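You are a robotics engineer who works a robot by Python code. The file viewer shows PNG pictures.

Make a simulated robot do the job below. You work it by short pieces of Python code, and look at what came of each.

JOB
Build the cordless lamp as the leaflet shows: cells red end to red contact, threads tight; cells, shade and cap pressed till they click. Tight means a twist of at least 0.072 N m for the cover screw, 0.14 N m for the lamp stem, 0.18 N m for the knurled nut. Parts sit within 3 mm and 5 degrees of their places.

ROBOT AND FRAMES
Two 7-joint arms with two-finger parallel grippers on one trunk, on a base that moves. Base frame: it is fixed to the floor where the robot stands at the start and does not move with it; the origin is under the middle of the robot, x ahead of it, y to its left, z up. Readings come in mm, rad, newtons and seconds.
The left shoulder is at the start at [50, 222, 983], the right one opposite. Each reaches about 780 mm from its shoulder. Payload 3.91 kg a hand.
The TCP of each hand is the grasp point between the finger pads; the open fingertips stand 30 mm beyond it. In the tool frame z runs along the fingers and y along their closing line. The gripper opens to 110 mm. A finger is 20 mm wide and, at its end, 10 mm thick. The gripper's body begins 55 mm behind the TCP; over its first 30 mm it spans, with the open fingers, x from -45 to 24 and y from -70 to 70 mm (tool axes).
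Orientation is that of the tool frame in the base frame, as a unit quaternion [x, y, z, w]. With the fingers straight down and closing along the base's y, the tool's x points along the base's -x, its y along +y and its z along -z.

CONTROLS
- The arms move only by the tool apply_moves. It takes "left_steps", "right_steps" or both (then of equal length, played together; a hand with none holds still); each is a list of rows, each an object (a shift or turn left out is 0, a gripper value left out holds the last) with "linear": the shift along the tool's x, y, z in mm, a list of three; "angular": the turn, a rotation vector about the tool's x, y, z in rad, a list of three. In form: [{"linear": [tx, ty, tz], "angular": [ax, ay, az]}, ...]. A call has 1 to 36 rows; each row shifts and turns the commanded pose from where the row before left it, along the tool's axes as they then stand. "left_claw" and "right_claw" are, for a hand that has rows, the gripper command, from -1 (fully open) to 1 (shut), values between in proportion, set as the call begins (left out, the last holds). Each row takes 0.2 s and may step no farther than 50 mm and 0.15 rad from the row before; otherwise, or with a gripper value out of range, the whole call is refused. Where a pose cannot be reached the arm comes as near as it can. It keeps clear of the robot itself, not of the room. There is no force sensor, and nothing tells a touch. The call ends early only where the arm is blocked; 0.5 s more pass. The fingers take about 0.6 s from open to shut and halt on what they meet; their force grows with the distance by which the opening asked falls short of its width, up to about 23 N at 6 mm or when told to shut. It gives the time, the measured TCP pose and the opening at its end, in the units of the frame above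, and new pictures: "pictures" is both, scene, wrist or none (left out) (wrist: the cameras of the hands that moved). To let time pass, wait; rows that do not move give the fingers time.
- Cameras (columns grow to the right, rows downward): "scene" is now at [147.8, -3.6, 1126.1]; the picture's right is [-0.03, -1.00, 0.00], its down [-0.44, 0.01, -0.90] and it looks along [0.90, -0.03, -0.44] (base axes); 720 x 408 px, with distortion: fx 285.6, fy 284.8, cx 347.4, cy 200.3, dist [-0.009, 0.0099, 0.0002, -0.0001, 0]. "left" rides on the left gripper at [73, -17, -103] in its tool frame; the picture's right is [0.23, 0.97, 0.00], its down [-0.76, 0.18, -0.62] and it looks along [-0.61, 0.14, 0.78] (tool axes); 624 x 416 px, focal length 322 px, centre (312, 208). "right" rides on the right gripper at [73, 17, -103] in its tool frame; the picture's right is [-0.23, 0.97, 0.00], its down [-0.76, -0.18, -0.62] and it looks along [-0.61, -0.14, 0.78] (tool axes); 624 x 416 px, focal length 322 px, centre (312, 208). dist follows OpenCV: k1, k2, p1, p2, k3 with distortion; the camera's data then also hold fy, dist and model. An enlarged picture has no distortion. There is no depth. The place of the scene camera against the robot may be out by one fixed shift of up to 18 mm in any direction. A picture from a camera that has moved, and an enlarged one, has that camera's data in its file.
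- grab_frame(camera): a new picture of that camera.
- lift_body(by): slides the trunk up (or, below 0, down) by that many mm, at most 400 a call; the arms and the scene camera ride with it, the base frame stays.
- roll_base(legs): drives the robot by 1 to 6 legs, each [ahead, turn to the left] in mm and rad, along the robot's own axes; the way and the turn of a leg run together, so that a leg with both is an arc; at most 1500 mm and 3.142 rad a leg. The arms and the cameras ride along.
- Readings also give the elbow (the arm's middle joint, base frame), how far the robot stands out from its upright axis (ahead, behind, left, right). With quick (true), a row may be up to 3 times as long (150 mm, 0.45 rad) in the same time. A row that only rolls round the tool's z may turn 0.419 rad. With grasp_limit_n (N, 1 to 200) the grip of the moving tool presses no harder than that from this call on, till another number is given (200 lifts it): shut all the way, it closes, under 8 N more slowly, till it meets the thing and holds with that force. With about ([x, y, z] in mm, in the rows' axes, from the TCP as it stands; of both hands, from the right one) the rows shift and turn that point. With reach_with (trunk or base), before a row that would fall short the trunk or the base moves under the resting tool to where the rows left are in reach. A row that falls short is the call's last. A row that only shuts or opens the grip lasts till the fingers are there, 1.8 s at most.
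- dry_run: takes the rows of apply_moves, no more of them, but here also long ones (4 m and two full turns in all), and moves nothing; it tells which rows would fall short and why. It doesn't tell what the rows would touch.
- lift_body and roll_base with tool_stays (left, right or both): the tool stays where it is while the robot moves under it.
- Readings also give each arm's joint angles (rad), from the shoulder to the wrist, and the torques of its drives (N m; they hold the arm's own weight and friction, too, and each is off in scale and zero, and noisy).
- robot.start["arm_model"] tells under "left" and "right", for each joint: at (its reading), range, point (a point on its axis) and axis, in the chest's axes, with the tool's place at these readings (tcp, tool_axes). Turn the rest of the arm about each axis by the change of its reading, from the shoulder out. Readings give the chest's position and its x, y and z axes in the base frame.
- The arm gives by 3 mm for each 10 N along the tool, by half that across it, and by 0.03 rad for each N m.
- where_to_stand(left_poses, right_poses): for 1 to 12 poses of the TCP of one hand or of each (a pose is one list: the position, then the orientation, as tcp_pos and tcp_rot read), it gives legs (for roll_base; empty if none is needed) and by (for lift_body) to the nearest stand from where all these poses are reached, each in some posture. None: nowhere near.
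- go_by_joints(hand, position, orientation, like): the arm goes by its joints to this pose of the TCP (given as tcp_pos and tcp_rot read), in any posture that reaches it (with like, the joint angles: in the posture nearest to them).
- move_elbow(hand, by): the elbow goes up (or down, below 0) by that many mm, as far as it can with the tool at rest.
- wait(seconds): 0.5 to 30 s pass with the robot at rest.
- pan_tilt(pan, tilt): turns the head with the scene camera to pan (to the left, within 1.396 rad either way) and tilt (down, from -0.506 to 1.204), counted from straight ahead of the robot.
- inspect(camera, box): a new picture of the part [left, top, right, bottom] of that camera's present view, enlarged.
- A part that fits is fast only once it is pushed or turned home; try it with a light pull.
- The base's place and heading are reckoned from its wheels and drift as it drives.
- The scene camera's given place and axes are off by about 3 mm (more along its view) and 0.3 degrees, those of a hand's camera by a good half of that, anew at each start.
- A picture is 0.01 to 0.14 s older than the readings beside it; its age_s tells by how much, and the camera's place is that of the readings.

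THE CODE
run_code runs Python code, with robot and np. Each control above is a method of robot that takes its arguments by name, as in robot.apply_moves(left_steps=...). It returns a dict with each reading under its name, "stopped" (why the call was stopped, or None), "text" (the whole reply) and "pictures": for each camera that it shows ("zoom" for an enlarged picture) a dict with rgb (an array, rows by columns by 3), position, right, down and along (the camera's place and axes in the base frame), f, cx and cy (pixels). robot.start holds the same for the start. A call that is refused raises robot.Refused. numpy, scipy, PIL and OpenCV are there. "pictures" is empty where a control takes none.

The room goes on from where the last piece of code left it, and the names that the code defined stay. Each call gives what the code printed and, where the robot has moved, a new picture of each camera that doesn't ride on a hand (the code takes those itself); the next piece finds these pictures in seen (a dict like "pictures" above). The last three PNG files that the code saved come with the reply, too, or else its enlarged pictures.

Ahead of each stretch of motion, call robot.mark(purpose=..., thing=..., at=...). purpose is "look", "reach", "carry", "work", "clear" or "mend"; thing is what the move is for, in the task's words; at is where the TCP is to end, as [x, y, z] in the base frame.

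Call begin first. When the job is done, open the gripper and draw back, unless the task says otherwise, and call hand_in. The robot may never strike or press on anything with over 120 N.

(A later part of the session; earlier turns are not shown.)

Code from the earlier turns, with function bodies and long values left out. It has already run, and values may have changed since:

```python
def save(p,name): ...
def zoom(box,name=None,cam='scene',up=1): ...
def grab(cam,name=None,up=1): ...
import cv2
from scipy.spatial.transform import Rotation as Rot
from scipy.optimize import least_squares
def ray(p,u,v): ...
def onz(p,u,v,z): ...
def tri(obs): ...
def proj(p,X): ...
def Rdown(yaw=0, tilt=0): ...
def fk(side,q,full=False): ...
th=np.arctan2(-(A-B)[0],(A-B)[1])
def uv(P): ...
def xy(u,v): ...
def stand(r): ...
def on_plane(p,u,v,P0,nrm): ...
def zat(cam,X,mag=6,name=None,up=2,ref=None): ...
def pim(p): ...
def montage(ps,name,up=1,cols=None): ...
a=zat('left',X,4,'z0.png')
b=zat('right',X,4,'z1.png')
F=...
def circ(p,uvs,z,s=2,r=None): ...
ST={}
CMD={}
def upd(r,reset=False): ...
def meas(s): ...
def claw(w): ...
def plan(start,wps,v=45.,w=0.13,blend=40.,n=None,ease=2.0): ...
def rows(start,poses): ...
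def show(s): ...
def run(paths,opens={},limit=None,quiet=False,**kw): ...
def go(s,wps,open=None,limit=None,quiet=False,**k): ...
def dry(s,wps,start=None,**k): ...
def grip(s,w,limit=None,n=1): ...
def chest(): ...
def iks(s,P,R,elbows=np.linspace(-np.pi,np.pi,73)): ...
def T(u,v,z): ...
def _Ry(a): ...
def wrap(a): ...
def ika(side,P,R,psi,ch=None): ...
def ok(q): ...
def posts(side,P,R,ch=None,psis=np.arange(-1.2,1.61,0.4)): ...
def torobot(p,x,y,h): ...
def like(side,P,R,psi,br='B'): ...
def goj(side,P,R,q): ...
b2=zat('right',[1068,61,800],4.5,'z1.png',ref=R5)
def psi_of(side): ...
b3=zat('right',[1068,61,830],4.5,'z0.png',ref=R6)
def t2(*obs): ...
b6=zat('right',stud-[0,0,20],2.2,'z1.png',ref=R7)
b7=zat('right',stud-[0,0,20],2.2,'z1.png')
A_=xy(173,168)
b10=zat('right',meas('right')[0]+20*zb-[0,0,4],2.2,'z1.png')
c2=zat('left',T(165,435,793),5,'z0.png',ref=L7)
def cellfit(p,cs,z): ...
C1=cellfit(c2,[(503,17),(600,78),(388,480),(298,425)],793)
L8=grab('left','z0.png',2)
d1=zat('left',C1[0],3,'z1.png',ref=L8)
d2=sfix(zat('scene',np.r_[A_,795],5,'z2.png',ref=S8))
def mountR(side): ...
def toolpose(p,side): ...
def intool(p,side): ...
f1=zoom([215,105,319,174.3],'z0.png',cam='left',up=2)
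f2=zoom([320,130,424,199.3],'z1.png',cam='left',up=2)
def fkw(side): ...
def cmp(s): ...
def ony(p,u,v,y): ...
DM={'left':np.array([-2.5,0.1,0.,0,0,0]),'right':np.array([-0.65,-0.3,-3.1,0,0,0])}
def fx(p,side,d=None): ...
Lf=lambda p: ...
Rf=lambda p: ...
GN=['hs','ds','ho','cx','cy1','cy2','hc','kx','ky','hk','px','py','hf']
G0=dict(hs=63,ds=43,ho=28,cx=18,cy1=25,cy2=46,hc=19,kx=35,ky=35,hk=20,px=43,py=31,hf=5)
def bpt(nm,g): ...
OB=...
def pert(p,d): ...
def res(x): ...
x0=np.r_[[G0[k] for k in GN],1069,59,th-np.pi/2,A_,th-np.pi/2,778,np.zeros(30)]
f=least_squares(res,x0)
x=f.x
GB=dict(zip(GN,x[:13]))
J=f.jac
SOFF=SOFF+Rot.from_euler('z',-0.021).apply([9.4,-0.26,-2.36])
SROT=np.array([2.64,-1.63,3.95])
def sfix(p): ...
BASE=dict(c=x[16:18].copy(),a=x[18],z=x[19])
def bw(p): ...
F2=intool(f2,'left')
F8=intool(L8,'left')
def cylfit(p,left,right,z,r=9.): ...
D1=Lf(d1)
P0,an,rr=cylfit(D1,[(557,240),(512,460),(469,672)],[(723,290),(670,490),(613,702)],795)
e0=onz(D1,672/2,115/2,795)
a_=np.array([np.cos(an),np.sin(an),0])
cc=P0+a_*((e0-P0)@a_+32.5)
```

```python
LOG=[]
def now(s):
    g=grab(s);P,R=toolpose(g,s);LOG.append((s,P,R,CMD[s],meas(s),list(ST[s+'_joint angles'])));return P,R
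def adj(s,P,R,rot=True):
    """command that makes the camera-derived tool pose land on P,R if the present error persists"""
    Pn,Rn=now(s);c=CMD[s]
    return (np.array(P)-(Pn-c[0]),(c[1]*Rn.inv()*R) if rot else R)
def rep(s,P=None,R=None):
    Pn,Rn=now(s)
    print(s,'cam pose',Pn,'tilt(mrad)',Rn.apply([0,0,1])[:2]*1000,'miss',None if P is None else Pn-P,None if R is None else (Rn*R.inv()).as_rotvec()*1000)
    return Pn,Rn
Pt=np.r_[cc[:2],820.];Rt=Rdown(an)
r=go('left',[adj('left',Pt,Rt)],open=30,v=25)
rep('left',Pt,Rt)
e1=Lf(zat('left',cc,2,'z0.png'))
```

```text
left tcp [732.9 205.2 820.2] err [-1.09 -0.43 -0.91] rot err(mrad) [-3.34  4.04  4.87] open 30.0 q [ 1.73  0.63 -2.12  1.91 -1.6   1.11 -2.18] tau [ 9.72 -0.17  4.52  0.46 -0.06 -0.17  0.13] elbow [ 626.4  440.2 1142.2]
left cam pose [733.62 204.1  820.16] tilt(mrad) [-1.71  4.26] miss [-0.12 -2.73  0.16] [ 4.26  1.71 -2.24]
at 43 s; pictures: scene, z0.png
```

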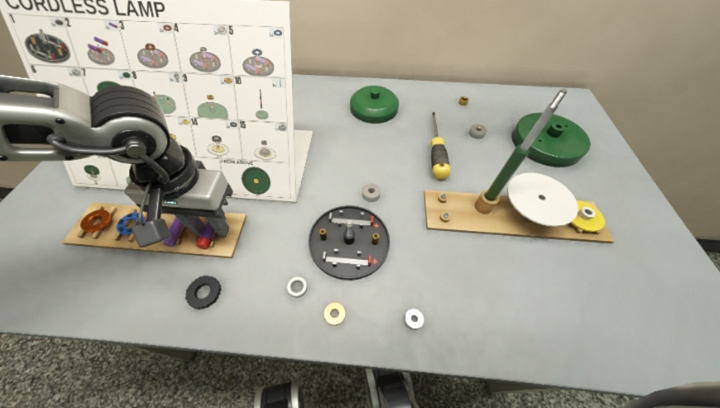

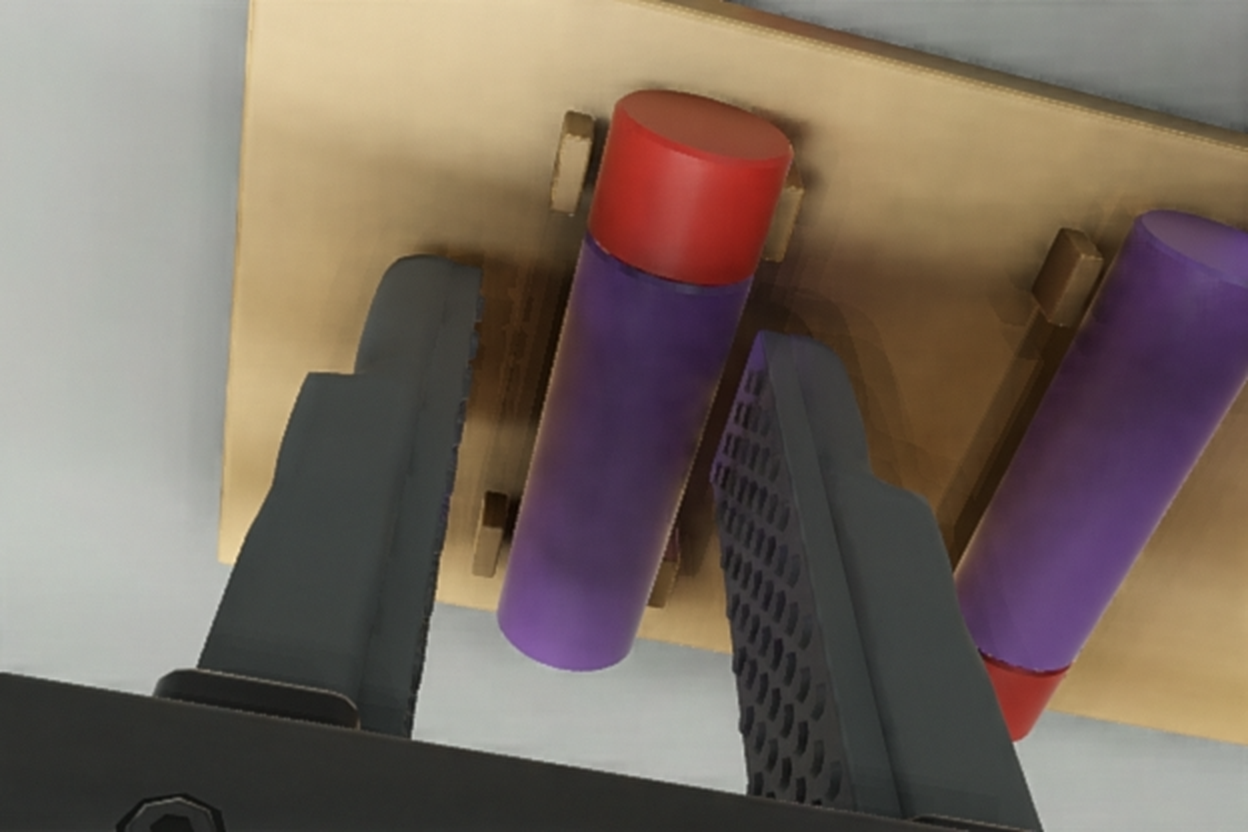

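```python
P0,an2,rr=cylfit(e1,[(585,240),(541,420),(499,615)],[(752,290),(697,460),(633,645)],795);print(P0,an2,rr)
e0=onz(e1,704/2,125/2,795);a_=np.array([np.cos(an2),np.sin(an2),0]);cc2=P0+a_*((e0-P0)@a_+32.5);print(cc2,cc,proj(e1,cc2+32.5*a_+[0,0,9])*2)
P,R=e1['tool'];print('in tool',R.inv().apply(cc2-P))
print('corner',t2((D1,167,628),(e1,219,561)),t2((D1,521,206),(e1,551,209)),t2((D1,441,629),(e1,474,574)),t2((D1,1019,312),(e1,1032,291)),t2((D1,672,115),(e1,704,125)))
for z in (786,):print(onz(Lf(c2),81/2,330/2,z),onz(D1,167/2,628/2,z),onz(e1,219/2,561/2,z))
cmp('left')
```

```text
[741.68 205.   795.  ] -0.26776550853125985 9.096875600440086
[735.15 206.79 795.  ] [733.74 206.83 795.  ] [566.49 669.93]
in tool [-0.84  2.91 25.17]
corner (array([757.42, 154.08, 791.23]), [0.03, 0.03]) (array([708.3 , 199.97, 803.37]), [0.07, 0.07]) (array([754.27, 187.73, 799.96]), [0.06, 0.06]) (array([723.17, 251.27, 793.12]), [0.49, 0.49]) (array([700.48, 214.66, 804.32]), [0.32, 0.32])
[758.57 155.95 786.  ] [759.84 152.6  786.  ] [761.24 152.05 786.  ]
left read-cmd [-1.09 -0.43 -0.91] cam-cmd [-0.37 -1.53 -0.95] fk-cmd [-1.73 -0.65 -1.88] | cam-read(tool) [-0.99 -0.87  0.03] [ 1.68 -2.5  -3.25] chest [ 337.5   48.5 1110.4]
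at 43 s; pictures: none, as the robot has not moved
```

```python
def nudge(s,d,rot=None,n=1,open=None,limit=None,quiet=False,frame='base'):
    P,R=CMD[s];d=np.array(d,float)
    if frame=='tool': d=R.apply(d)
    Q=R if rot is None else Rot.from_rotvec(rot)*R
    return run({s:plan(CMD[s],[(P+d,Q)],n=n)},{s:open},limit,quiet)
nudge('left',[-0.8,2.9,0],frame='tool',open=24)
e2=Lf(zat('left',cc,2,'z0.png'));print(e2['tool'][0])
grip('left',0)
e3=Lf(zat('left',cc,2,'z1.png'));print(e3['tool'][0])
```

```text
left tcp [734.9 206.5 820.7] err [-0.63 -1.71 -0.43] rot err(mrad) [-3.34  4.04  4.87] open 23.7 q [ 1.73  0.63 -2.12  1.9  -1.59  1.11 -2.19] tau [10.43  0.53  4.4   0.72 -0.08 -0.09  0.06] elbow [ 624.9  439.7 1138.8]
[734.73 205.18 820.29]
left tcp [735.  206.6 820.7] err [-0.53 -1.61 -0.43] rot err(mrad) [-3.34  4.04  4.87] open 17.0 q [ 1.73  0.63 -2.12  1.9  -1.59  1.11 -2.19] tau [10.09  0.37  4.36  0.66 -0.03 -0.09  0.06] elbow [ 624.9  439.7 1138.8]
[734.75 205.19 820.31]
at 45 s; pictures: scene, z0.png, z1.png
```

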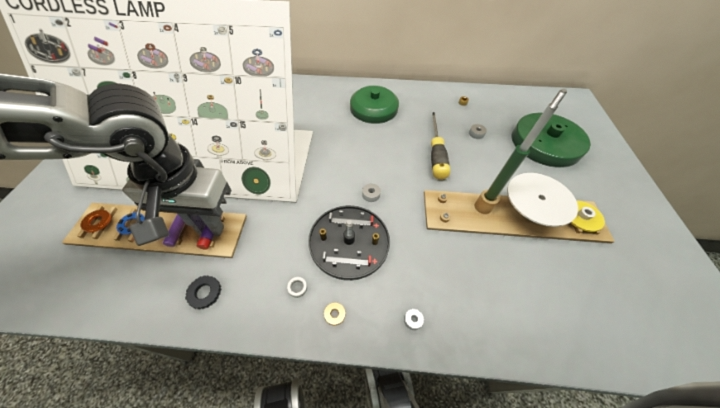

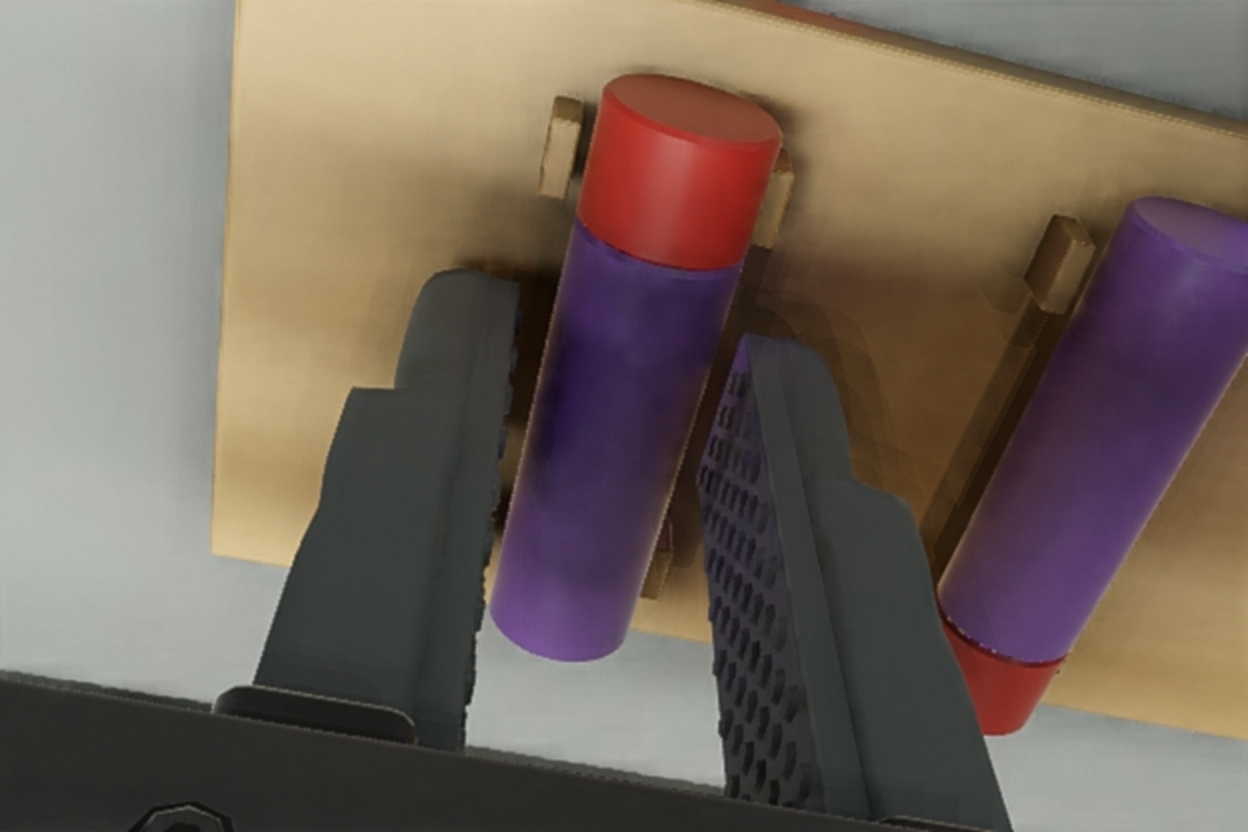

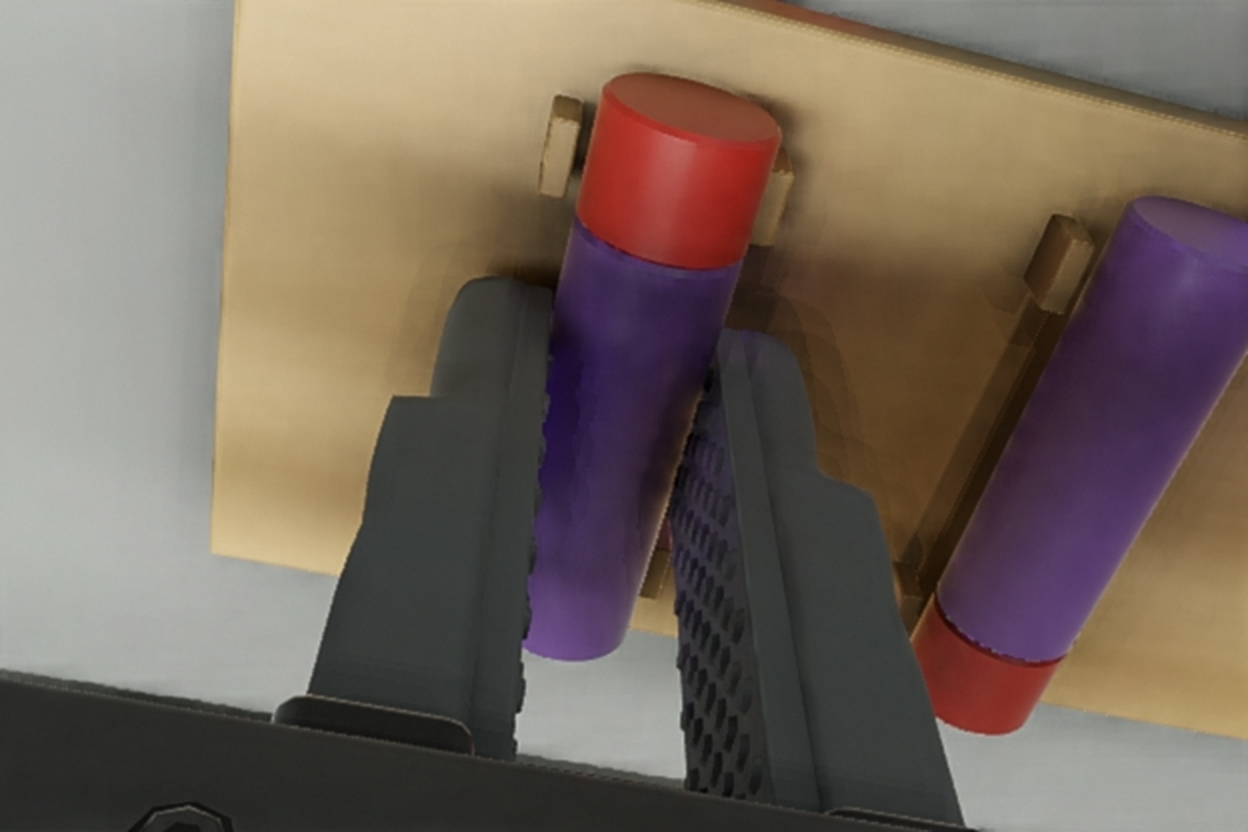

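```python
def tl(p):
    P,R=p['tool'];q=dict(p);q['position']=R.inv().apply(p['position']-P)
    for k in('right','down','along'):q[k]=R.inv().apply(p[k])
    return q
def cellinhand(p,left,right,face,fartop=None,z=25.3):
    q=tl(p);P0,an,rr=cylfit(q,left,right,z);e0=onz(q,face[0]/2,face[1]/2,z);a=np.array([np.cos(an),np.sin(an),0])
    c=P0+a*((e0-P0)@a+32.5);print('cell in tool',c,'ang',wrap(an-np.pi),'r',rr,'far top',proj(q,c+32.5*a+[0,0,-9])*2);return c,wrap(an-np.pi)
hc1=cellinhand(e2,[(576,225),(533,410),(491,603)],[(741,272),(688,440),(627,632)],(692,108))
Rcell=Rdown(BASE['a']+np.pi)
tgt=bw([0,36,14.0]);print(tgt,BASE['a']+np.pi-th)
robot.mark(purpose='carry',thing='first cell',at=[float(v) for v in tgt+[0,0,25]])
P=CMD['left'][0]
wp=[(P+[0,0,70],CMD['left'][1]),(np.r_[tgt[:2],895],Rcell),(np.r_[tgt[:2],855],Rcell)]
dry('left',wp,blend=45,w=0.14)
r=go('left',wp,blend=45,w=0.14)
rep('left',wp[-1][0],Rcell)
e4=Lf(zat('left',tgt+[0,0,10],1.8,'z0.png'))
```

```text
cell in tool [ 1.01  0.16 25.3 ] ang 0.0015791632812849343 r 8.907858642630346 far top [556.95 662.27]
[716.07 -23.42 793.01] 1.5699989415697793
16 every row is in reach
left tcp [716.4 -22.  852.2] err [ 0.33  1.42 -2.8 ] rot err(mrad) [-0.82  4.4  -0.77] open 17.0 q [ 1.78 -0.08 -2.03  1.53 -1.31  1.12 -0.36] tau [10.49  2.03  4.39 -0.19 -0.14 -0.23  0.1 ] elbow [ 675.6  238.4 1163.4]
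left cam pose [715.25 -23.25 852.95] tilt(mrad) [-4.94 -3.15] miss [-0.82  0.17 -2.05] [-3.15  4.93 -0.55]
at 49 s; pictures: scene, z0.png
```

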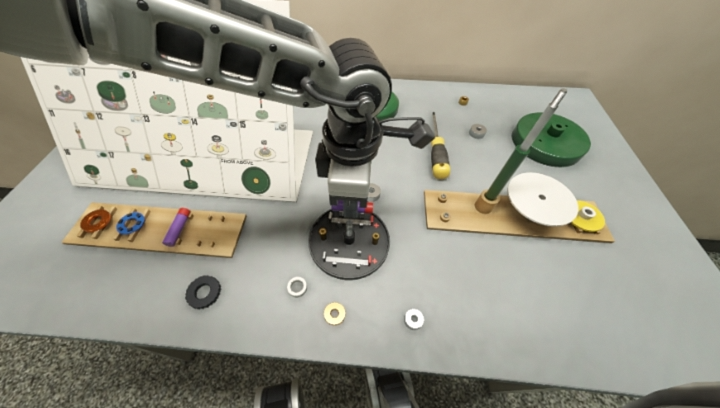

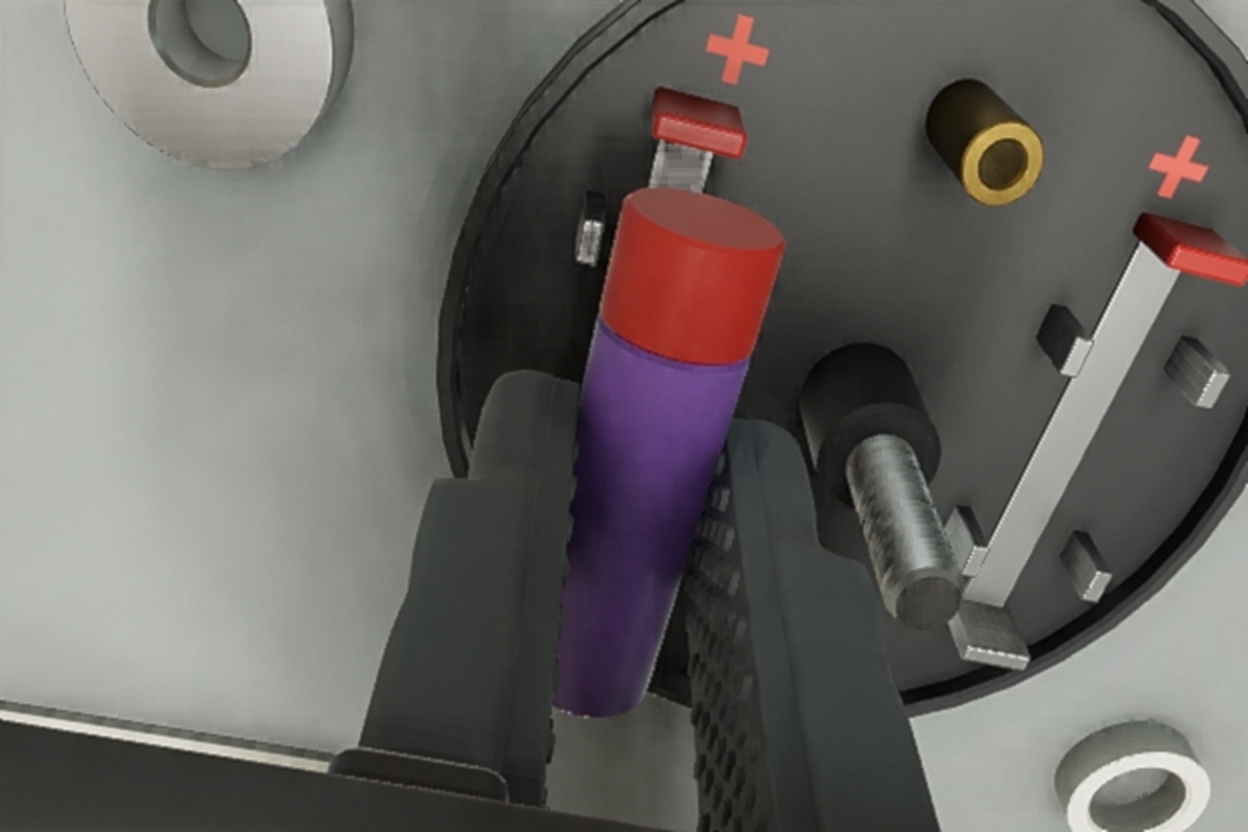

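```python
def pnp(p,ob,extra={},ptilt=3.0):
    """base pose in the (camera-derived) world of picture p; tilt weakly tied to level. returns c(3),Rot"""
    X=np.array([bpt(n,GB) for n in ob]+[v[0] for v in extra.values()],float);U=np.array(list(ob.values())+[v[1] for v in extra.values()],float)
    def rs(k):
        R=Rot.from_rotvec([k[4],k[5],0])*Rot.from_euler('z',k[3])
        return np.r_[((proj(p,R.apply(X)+k[:3])*2-U)/1.5).ravel(),k[4:6]*1000/ptilt]
    f=least_squares(rs,[*BASE['c'],BASE['z'],BASE['a'],0,0]);k=f.x
    R=Rot.from_rotvec([k[4],k[5],0])*Rot.from_euler('z',k[3])
    print('base',k[:3],'ang',round(k[3],4),'tilt',k[4:]*1000,'res px',np.round(np.abs(f.fun[:-2]).reshape(-1,2).max(1)*1.5,1))
    return k[:3],R
def rel(p,c,Rb_,ptool):
    """a point of the tool in base-plate coordinates"""
    P,R=p['tool'];return Rb_.inv().apply(P+R.apply(ptool)-c)
cB,RB=pnp(e4,{'stud':(928,599),'soR':(1002,163),'fplus':(737,49),'nplus':(1179,166),'fred':(700,138),'for':(589,242),'nir':(1076,357),'nor':(1211,387),'nig':(975,562),'nog':(1097,584),'ngrey':(995,656)})
q=tl(e4);print('face',onz(q,703/2,220/2,25.3))
for s_ in(32.5,0,-32.5): print(rel(e4,cB,RB,hc1[0]+[s_,0,0]))
print(BASE)
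```

```text
base [679.97 -13.79 778.82] ang -1.8453 tilt [-1.15  0.98] res px [1.2 0.6 1.2 1.3 2.3 0.5 0.6 1.5 2.6 0.6 1.2]
face [33.4  -0.34 25.3 ]
[33.22 36.26 48.95]
[ 0.72 36.23 48.86]
[-31.78  36.2   48.76]
{'c': array([681.4 , -13.71]), 'a': np.float64(-1.8438220255547277), 'z': np.float64(779.0079094237963)}
at 49 s; pictures: none, as the robot has not moved
```

```python
cur=rel(e4,cB,RB,hc1[0]);d=RB.apply(np.array([0,36.0,29.8])-cur)
zt=e4['tool'][1].apply([0,0,1]);lev=np.cross(zt,RB.apply([0,0,-1]));print(d,lev*1000)
nudge('left',d,rot=lev*0.7,n=3)
e5=Lf(zat('left',tgt+[0,0,10],1.8,'z0.png'))
s5=sfix(zat('scene',tgt+[0,0,10],6,'z1.png'))
```

```text
[ -0.04   0.74 -19.06] [ 2.   -3.96  0.  ]
left tcp [714.5 -22.6 836.2] err [-1.53  0.08  0.26] rot err(mrad) [-3.43  8.76 -0.77] open 17.0 q [ 1.75 -0.09 -2.05  1.52 -1.33  1.09 -0.36] tau [11.05  1.62  4.38 -0.21 -0.14 -0.2   0.1 ] elbow [ 678.3  234.5 1155.9]
at 50 s; pictures: scene, z0.png, z1.png
```

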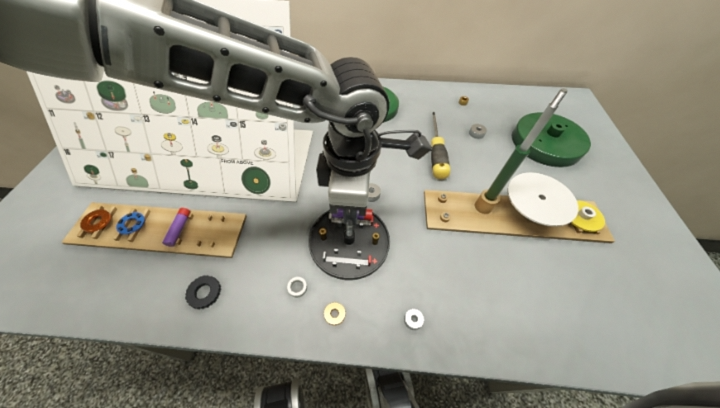

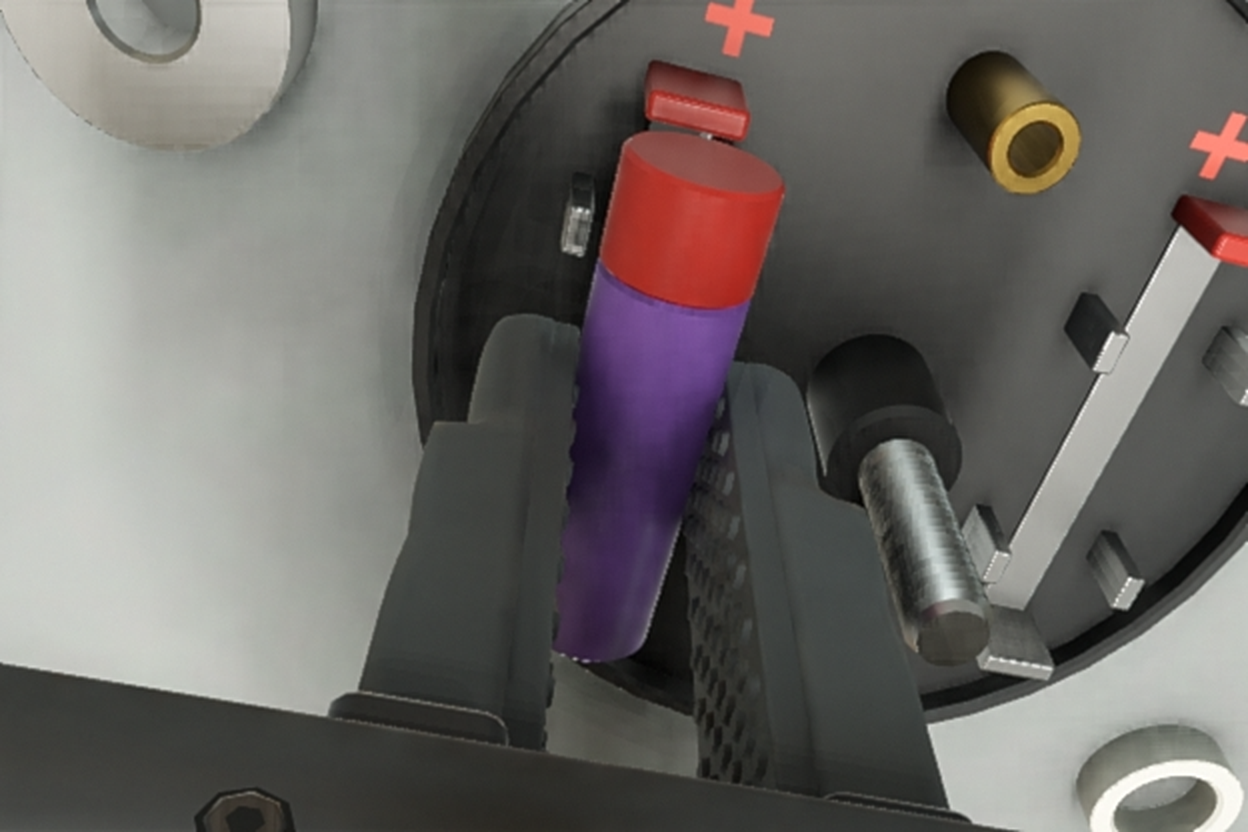

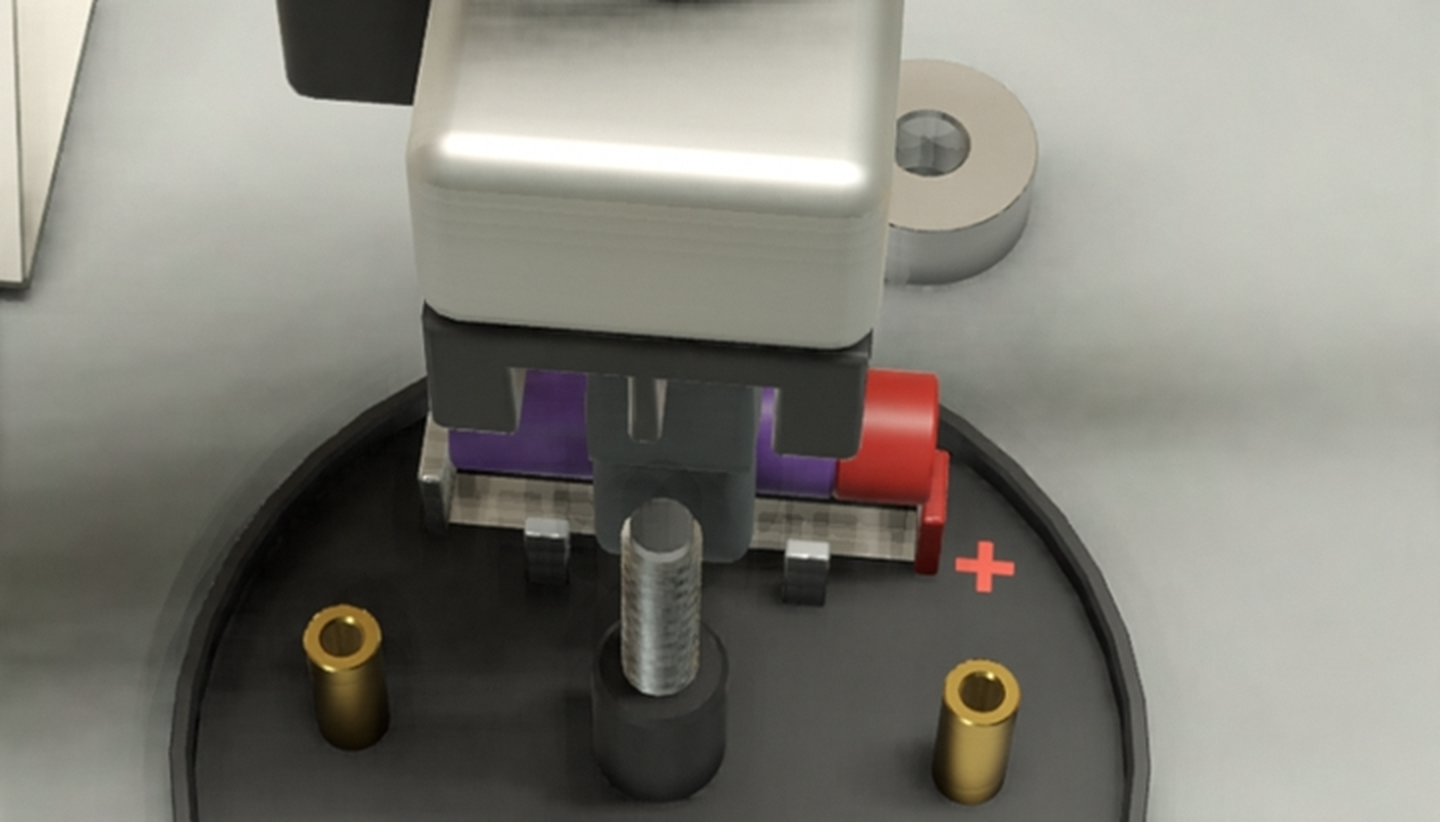

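```python
cB,RB=pnp(e5,{'stud':(951,637),'soR':(1035,147),'fplus':(740,22),'nplus':(1224,146),'fred':(698,118),'for':(575,234),'nir':(1111,353),'nig':(996,567),'nog':(1127,594),'ngrey':(1015,667)})
cur=rel(e5,cB,RB,hc1[0]);print(cur,e5['tool'][0])
def pnps(p,ob):
    return pnp(p,ob,ptilt=3)
cS,RS=pnps(s5,{'stud':(661,526),'soL':(342,636),'soR':(982,691),'fplus':(985,566),'fig':(547,528),'fir':(807,550)})
# cell ends seen from the scene camera, in base-plate coordinates
for u,v in((449,445),(937,440)):
    X=on_plane(s5,u/2,v/2,cS+RS.apply([0,36-7,0]),RS.apply([0,1,0]));print(RS.inv().apply(X-cS))
for u,v in((447,440),(935,480)):
    X=onz(s5,u/2,v/2,cS[2]+19.2);print('contact inner',RS.inv().apply(X-cS))
```

```text
base [681.24 -13.2  778.58] ang -1.8466 tilt [-1.83  0.52] res px [1.6 2.6 1.5 1.8 0.9 3.1 1.4 0.1 1.2 2.8]
[ 0.64 35.   30.71] [715.26 -22.3  834.59]
base [681.19 -13.7  779.29] ang -1.8459 tilt [ 0.99 -0.09] res px [1.2 1.6 1.5 0.5 0.6 0.8]
[-31.38  29.    30.51]
[33.74 29.   41.6 ]
contact inner [-33.24  36.94  19.17]
contact inner [34.62 36.93 19.24]
at 50 s; pictures: none, as the robot has not moved
```

```python
def ortho(p,c,R,rad,res=0.08):
    n=int(round(rad/res));g=(np.arange(-n,n+1))*res;XX,YY=np.meshgrid(g,-g)
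    P=R.apply(np.c_[XX.ravel(),YY.ravel(),np.zeros(XX.size)])+c
    U=(proj(p,P)-0.5).astype(np.float32).reshape(*XX.shape,2)
    return cv2.remap(np.asarray(p['rgb']).astype(np.uint8),U[...,0],U[...,1],cv2.INTER_CUBIC)
def track(p0,pose0,p1,pose1,X,rad=4.,srch=3.5,res=0.08):
    t=ortho(p0,pose0[0]+pose0[1].apply(X),pose0[1],rad,res);c1=pose1[0]+pose1[1].apply(X)
    s=ortho(p1,c1,pose1[1],rad+srch,res)
    if (t.sum(2)==0).mean()>0.02: return None,0
    m=cv2.matchTemplate(s,t,cv2.TM_CCOEFF_NORMED);_,sc,_,(i,j)=cv2.minMaxLoc(m);n=(m.shape[0]-1)/2
    return proj(p1,c1+pose1[1].apply([(i-n)*res,-(j-n)*res,0]))*2,sc
RAD={'stud':4.5,'soR':5.5,'soL':5.5,'fplus':5,'nplus':5}
def autopnp(p1,p0,pose0,names,minsc=0.75):
    ob={}
    for nm in names:
        U,sc=track(p0,pose0,p1,pose0,np.array(bpt(nm,GB),float),RAD.get(nm,3.5))
        if U is not None and sc>minsc: ob[nm]=tuple(U)
    print(list(ob));return pnp(p1,ob)
NM=['stud','soR','soL','fplus','nplus','fred','nred','for','fir','nir','nor','nig','nog','ngrey']
REF=(e5,(cB,RB))
nudge('left',RB.apply([-0.9,1.0,-1.8]))
e6=Lf(zat('left',tgt+[0,0,10],1.8))
cB,RB=autopnp(e6,*REF,NM);cur=rel(e6,cB,RB,hc1[0]);print(cur,e6['tool'][0])
s5=sfix(zat('scene',tgt+[0,0,10],6,'z1.png'))
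```

```text
left tcp [716.9 -21.9 833.7] err [-0.33  0.19 -0.44] rot err(mrad) [-2.22  7.17 -0.77] open 17.0 q [ 1.75 -0.09 -2.06  1.51 -1.34  1.09 -0.36] tau [10.61  1.75  4.37 -0.3  -0.12 -0.19  0.09] elbow [ 677.2  233.4 1151.8]
['stud', 'soR', 'soL', 'fred', 'nir', 'nig', 'nog', 'ngrey']
base [681.4  -13.56 780.21] ang -1.8477 tilt [ 2.57 -1.84] res px [ 2.9  1.  10.5  2.6  0.8  2.8  2.5  3.2]
[-0.9  35.45 27.32] [716.23 -21.49 832.87]
at 50 s; pictures: scene, z1.png
```

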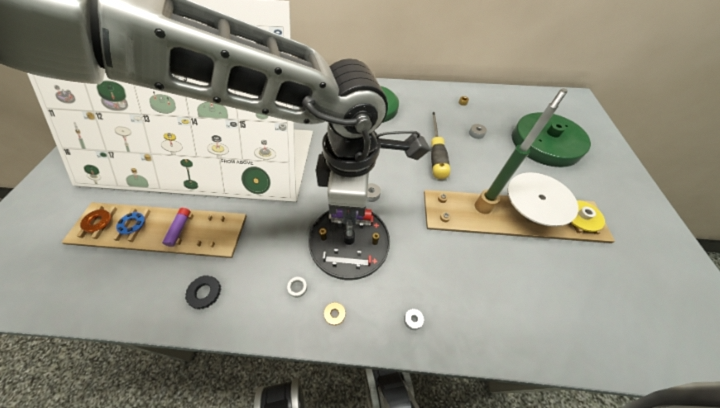

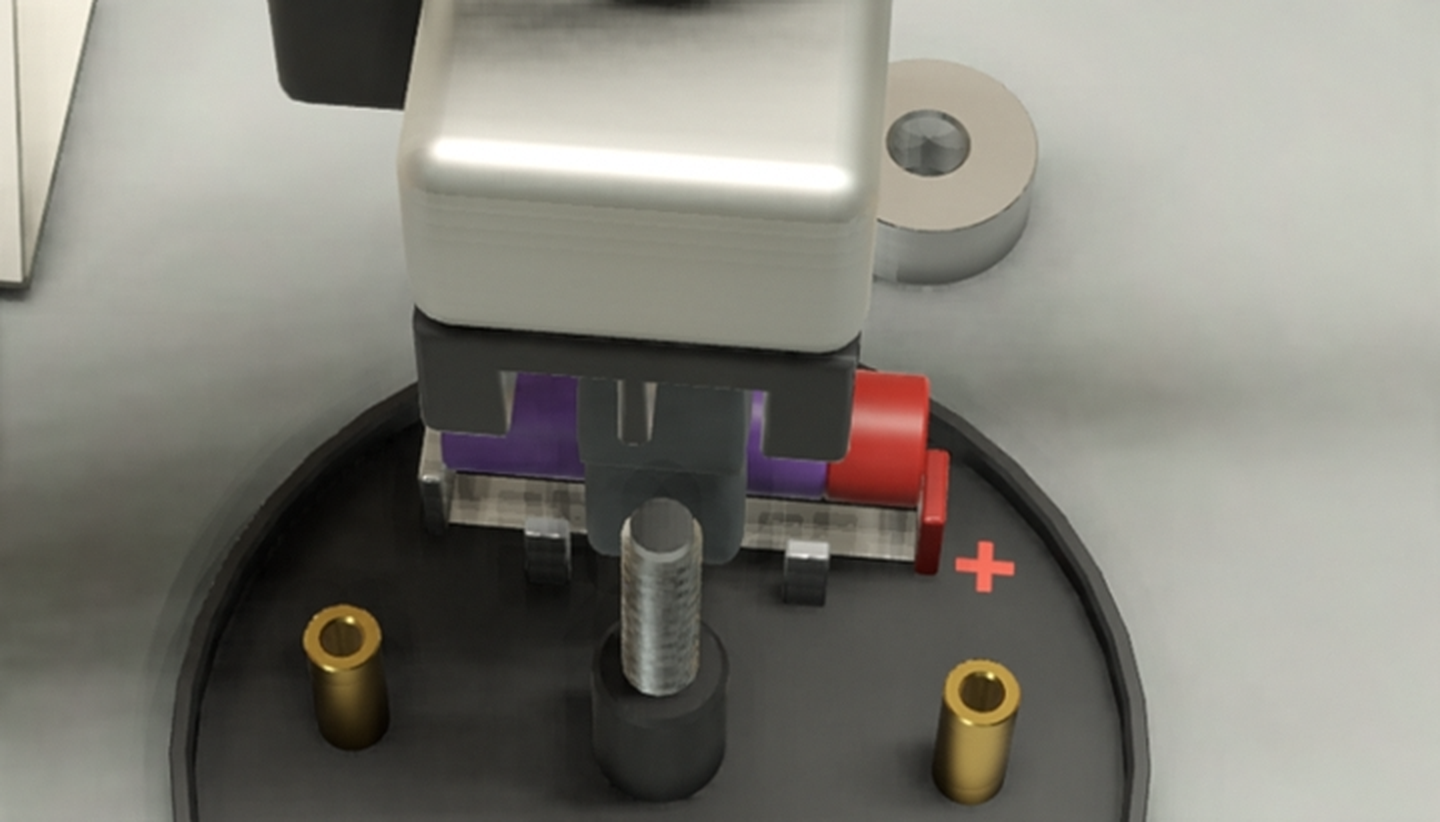

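```python
NM1=['stud','soR','fred','nir','nig','nog','ngrey','fplus','for']
cB,RB=autopnp(e6,*REF,NM1);cur=rel(e6,cB,RB,hc1[0]);print(cur)
robot.mark(purpose='work',thing='first cell',at=[float(v) for v in tgt+[0,0,25]])
nudge('left',RB.apply([0.0-cur[0]*0.5,36-cur[1],21.5-cur[2]]),n=2)
e7=Lf(zat('left',tgt+[0,0,10],1.8,'z0.png'))
cB,RB=autopnp(e7,*REF,NM1);cur=rel(e7,cB,RB,hc1[0]);print(cur,e7['tool'][0])
s5=sfix(zat('scene',tgt+[0,0,10],6,'z1.png'))
```

```text
['stud', 'soR', 'fred', 'nir', 'nig', 'nog', 'ngrey']
base [680.91 -13.26 779.17] ang -1.8463 tilt [-0.55  1.94] res px [1.2 0.8 0.3 0.2 0.6 0.2 0.1]
[-0.58 35.93 28.47]
left tcp [716.  -22.1 825.2] err [-1.2   0.29 -1.97] rot err(mrad) [-2.22  7.17 -0.77] open 17.0 q [ 1.74 -0.1  -2.06  1.51 -1.35  1.08 -0.36] tau [10.83  1.35  4.49  0.06 -0.09 -0.23  0.1 ] elbow [ 676.6  230.4 1147.7]
['stud', 'soR', 'nir', 'nig', 'nog', 'ngrey', 'for']
base [680.41 -14.22 778.23] ang -1.8484 tilt [-1.03  1.4 ] res px [0.8 0.5 0.3 0.9 0.5 0.8 0.4]
[-0.08 35.27 21.91] [714.88 -22.79 825.39]
at 51 s; pictures: scene, z0.png, z1.png
```

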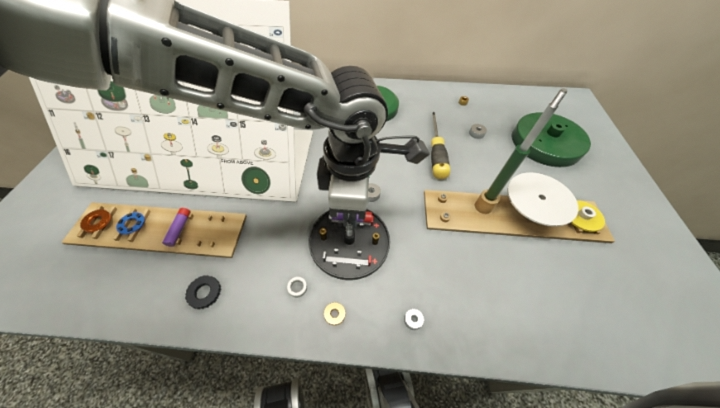

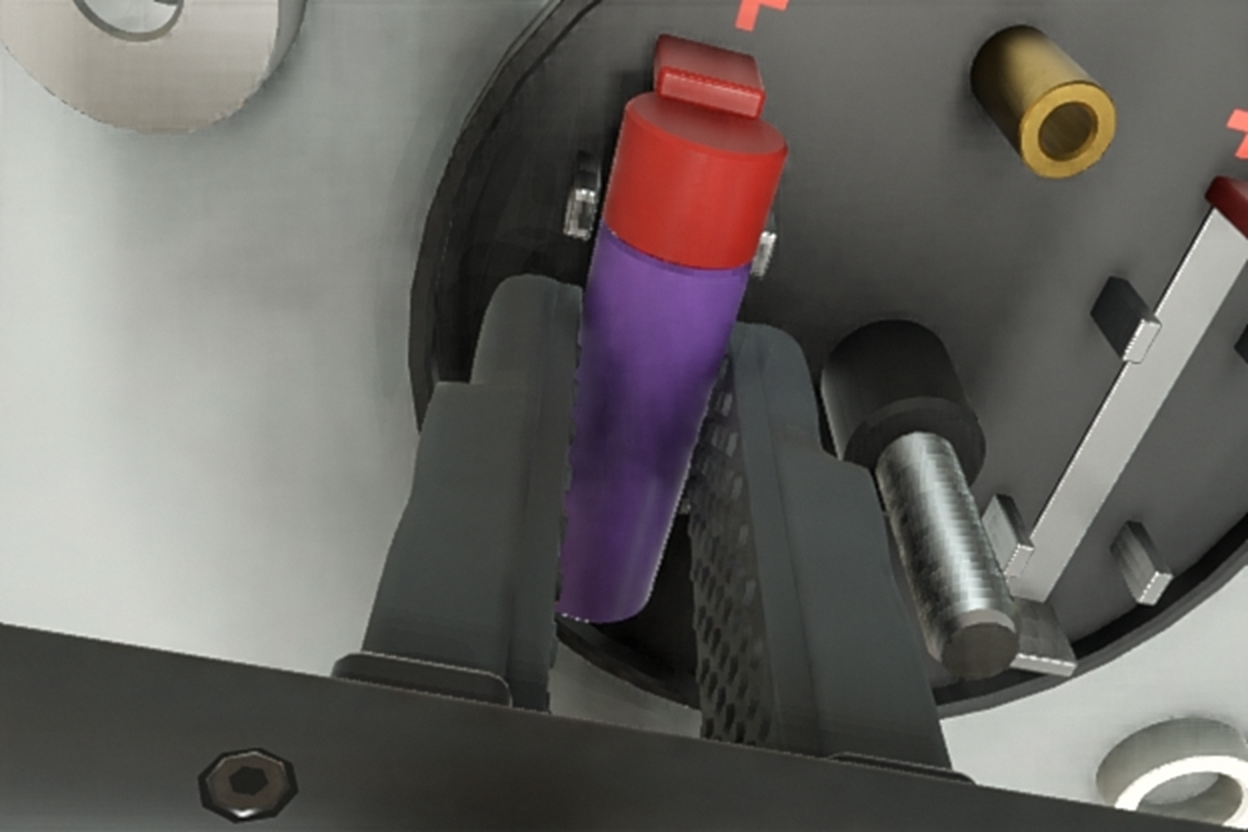

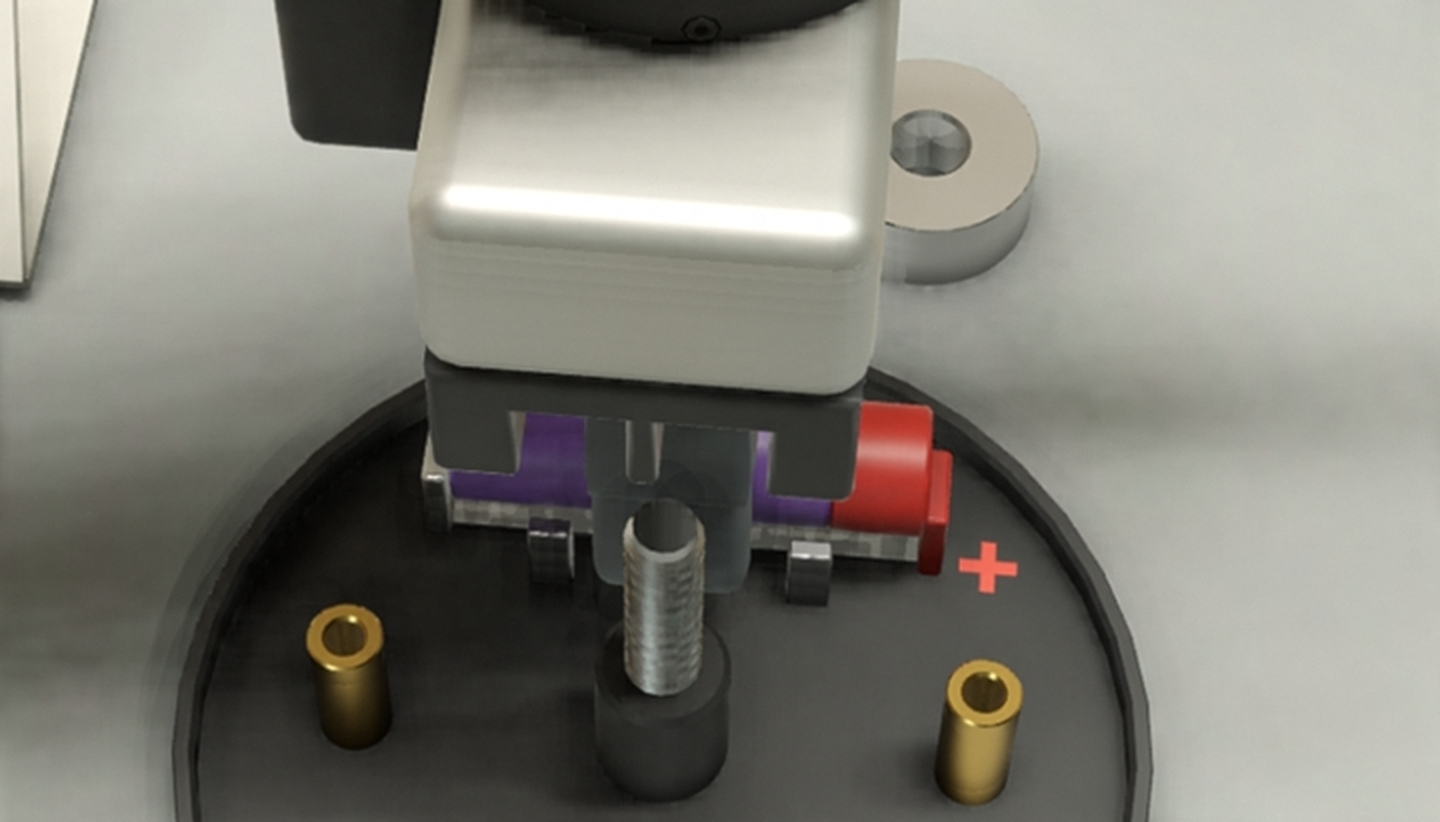

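```python
REF=(e7,(cB,RB));z0=CMD['left'][0][2]-cur[2]
nudge('left',RB.apply([0,1.2,-9.5]),n=4)
e8=Lf(zat('left',tgt+[0,0,10],1.8,'z0.png'))
cB,RB=autopnp(e8,*REF,NM1);cur=rel(e8,cB,RB,hc1[0]);print(cur,'commanded',CMD['left'][0][2]-z0)
```

```text
left tcp [716.4 -23.6 819.7] err [-1.94 -0.87  2.03] rot err(mrad) [-3.43  8.76 -0.77] open 17.0 q [ 1.72 -0.11 -2.07  1.49 -1.35  1.07 -0.36] tau [ 9.22  0.85  3.39 -0.63 -0.34 -0.69  0.07] elbow [ 677.5  229.1 1143. ]
['stud', 'soR', 'fred', 'nir', 'nig', 'nog', 'ngrey', 'for']
base [681.32 -13.84 779.31] ang -1.8488 tilt [2.22 4.81] res px [2.5 0.2 3.8 1.8 1.6 2.6 8.3 2.6]
[-0.36 36.16 15.17] commanded 12.40500060470356
at 52 s; pictures: scene, z0.png
```

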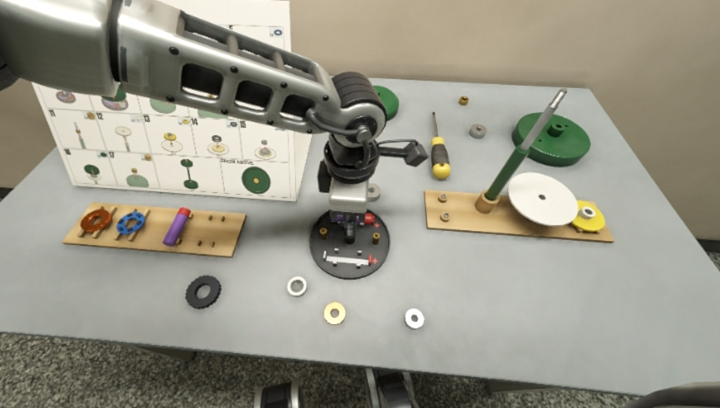

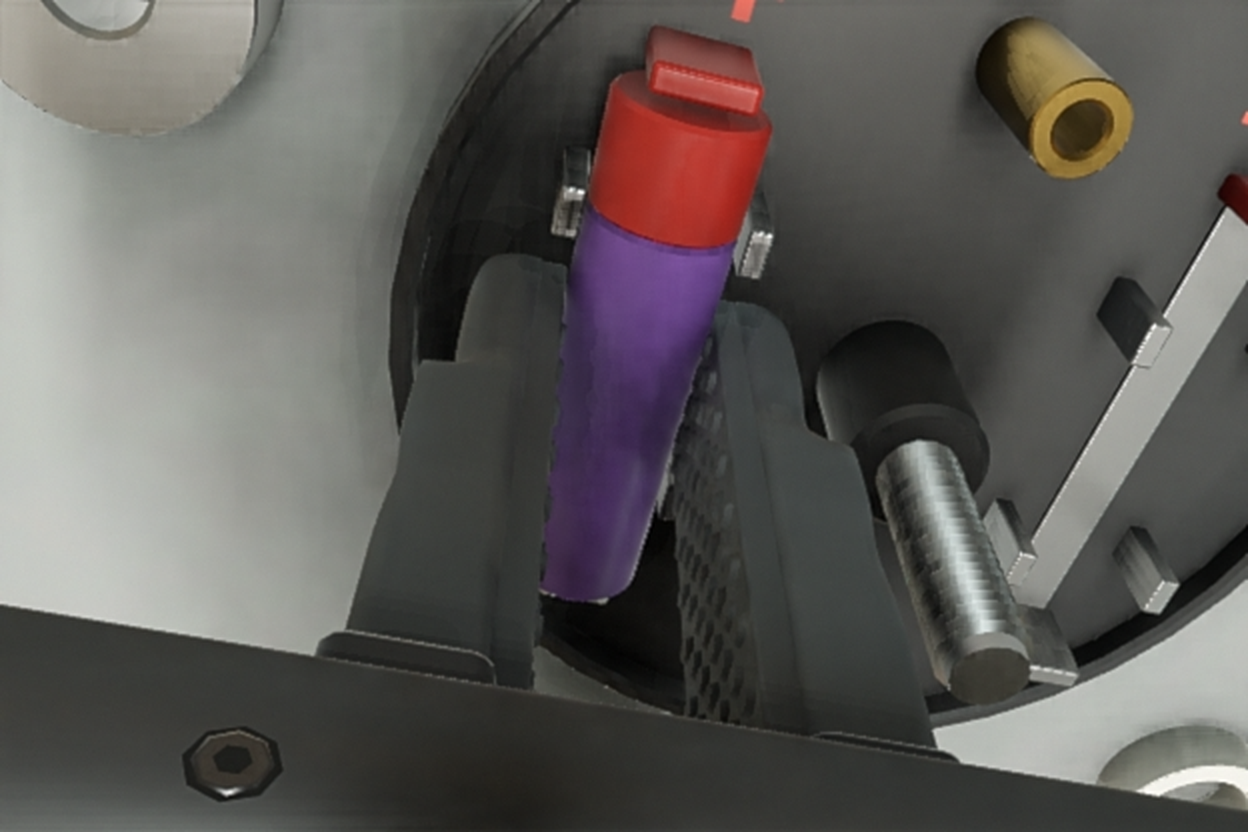

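```python
NM1=['stud','soR','fred','nir','nig','nog','for']
cB,RB=autopnp(e8,*REF,NM1);cur=rel(e8,cB,RB,hc1[0]);print(cur)
REF=(e8,(cB,RB));sA=sfix(zat('scene',tgt+[0,0,10],6))
nudge('left',[0,0,-5.5],n=3)
e9=Lf(zat('left',tgt+[0,0,10],1.8,'z0.png'))
cB,RB=autopnp(e9,*REF,NM1);cur=rel(e9,cB,RB,hc1[0]);print(cur,'commanded',CMD['left'][0][2]-z0)
sB=sfix(zat('scene',tgt+[0,0,10],6));montage([sA,sB],'z1.png')
```

```text
['stud', 'soR', 'fred', 'nir', 'nig', 'nog', 'for']
base [681.51 -13.86 779.19] ang -1.8535 tilt [-0.05  2.39] res px [1.5 0.6 3.2 0.4 0.9 0.6 2.5]
[-0.47 36.02 15.19]
left tcp [717.1 -24.  818.5] err [-1.24 -1.27  6.33] rot err(mrad) [-3.82  5.96 -0.77] open 17.0 q [ 1.71 -0.11 -2.08  1.49 -1.36  1.07 -0.36] tau [ 7.2   0.66  1.37  0.28 -0.19 -1.02  0.13] elbow [ 676.2  228.  1141.8]
['stud', 'soR', 'fred', 'nir', 'nig', 'nog', 'for']
base [681.2  -14.86 778.72] ang -1.8567 tilt [1.51 1.71] res px [1.1 0.2 0.3 0.6 0.7 0.3 0.6]
[-0.44 36.03 13.74] commanded 6.9050006047035595
at 53 s; pictures: scene, z0.png, z1.png
```

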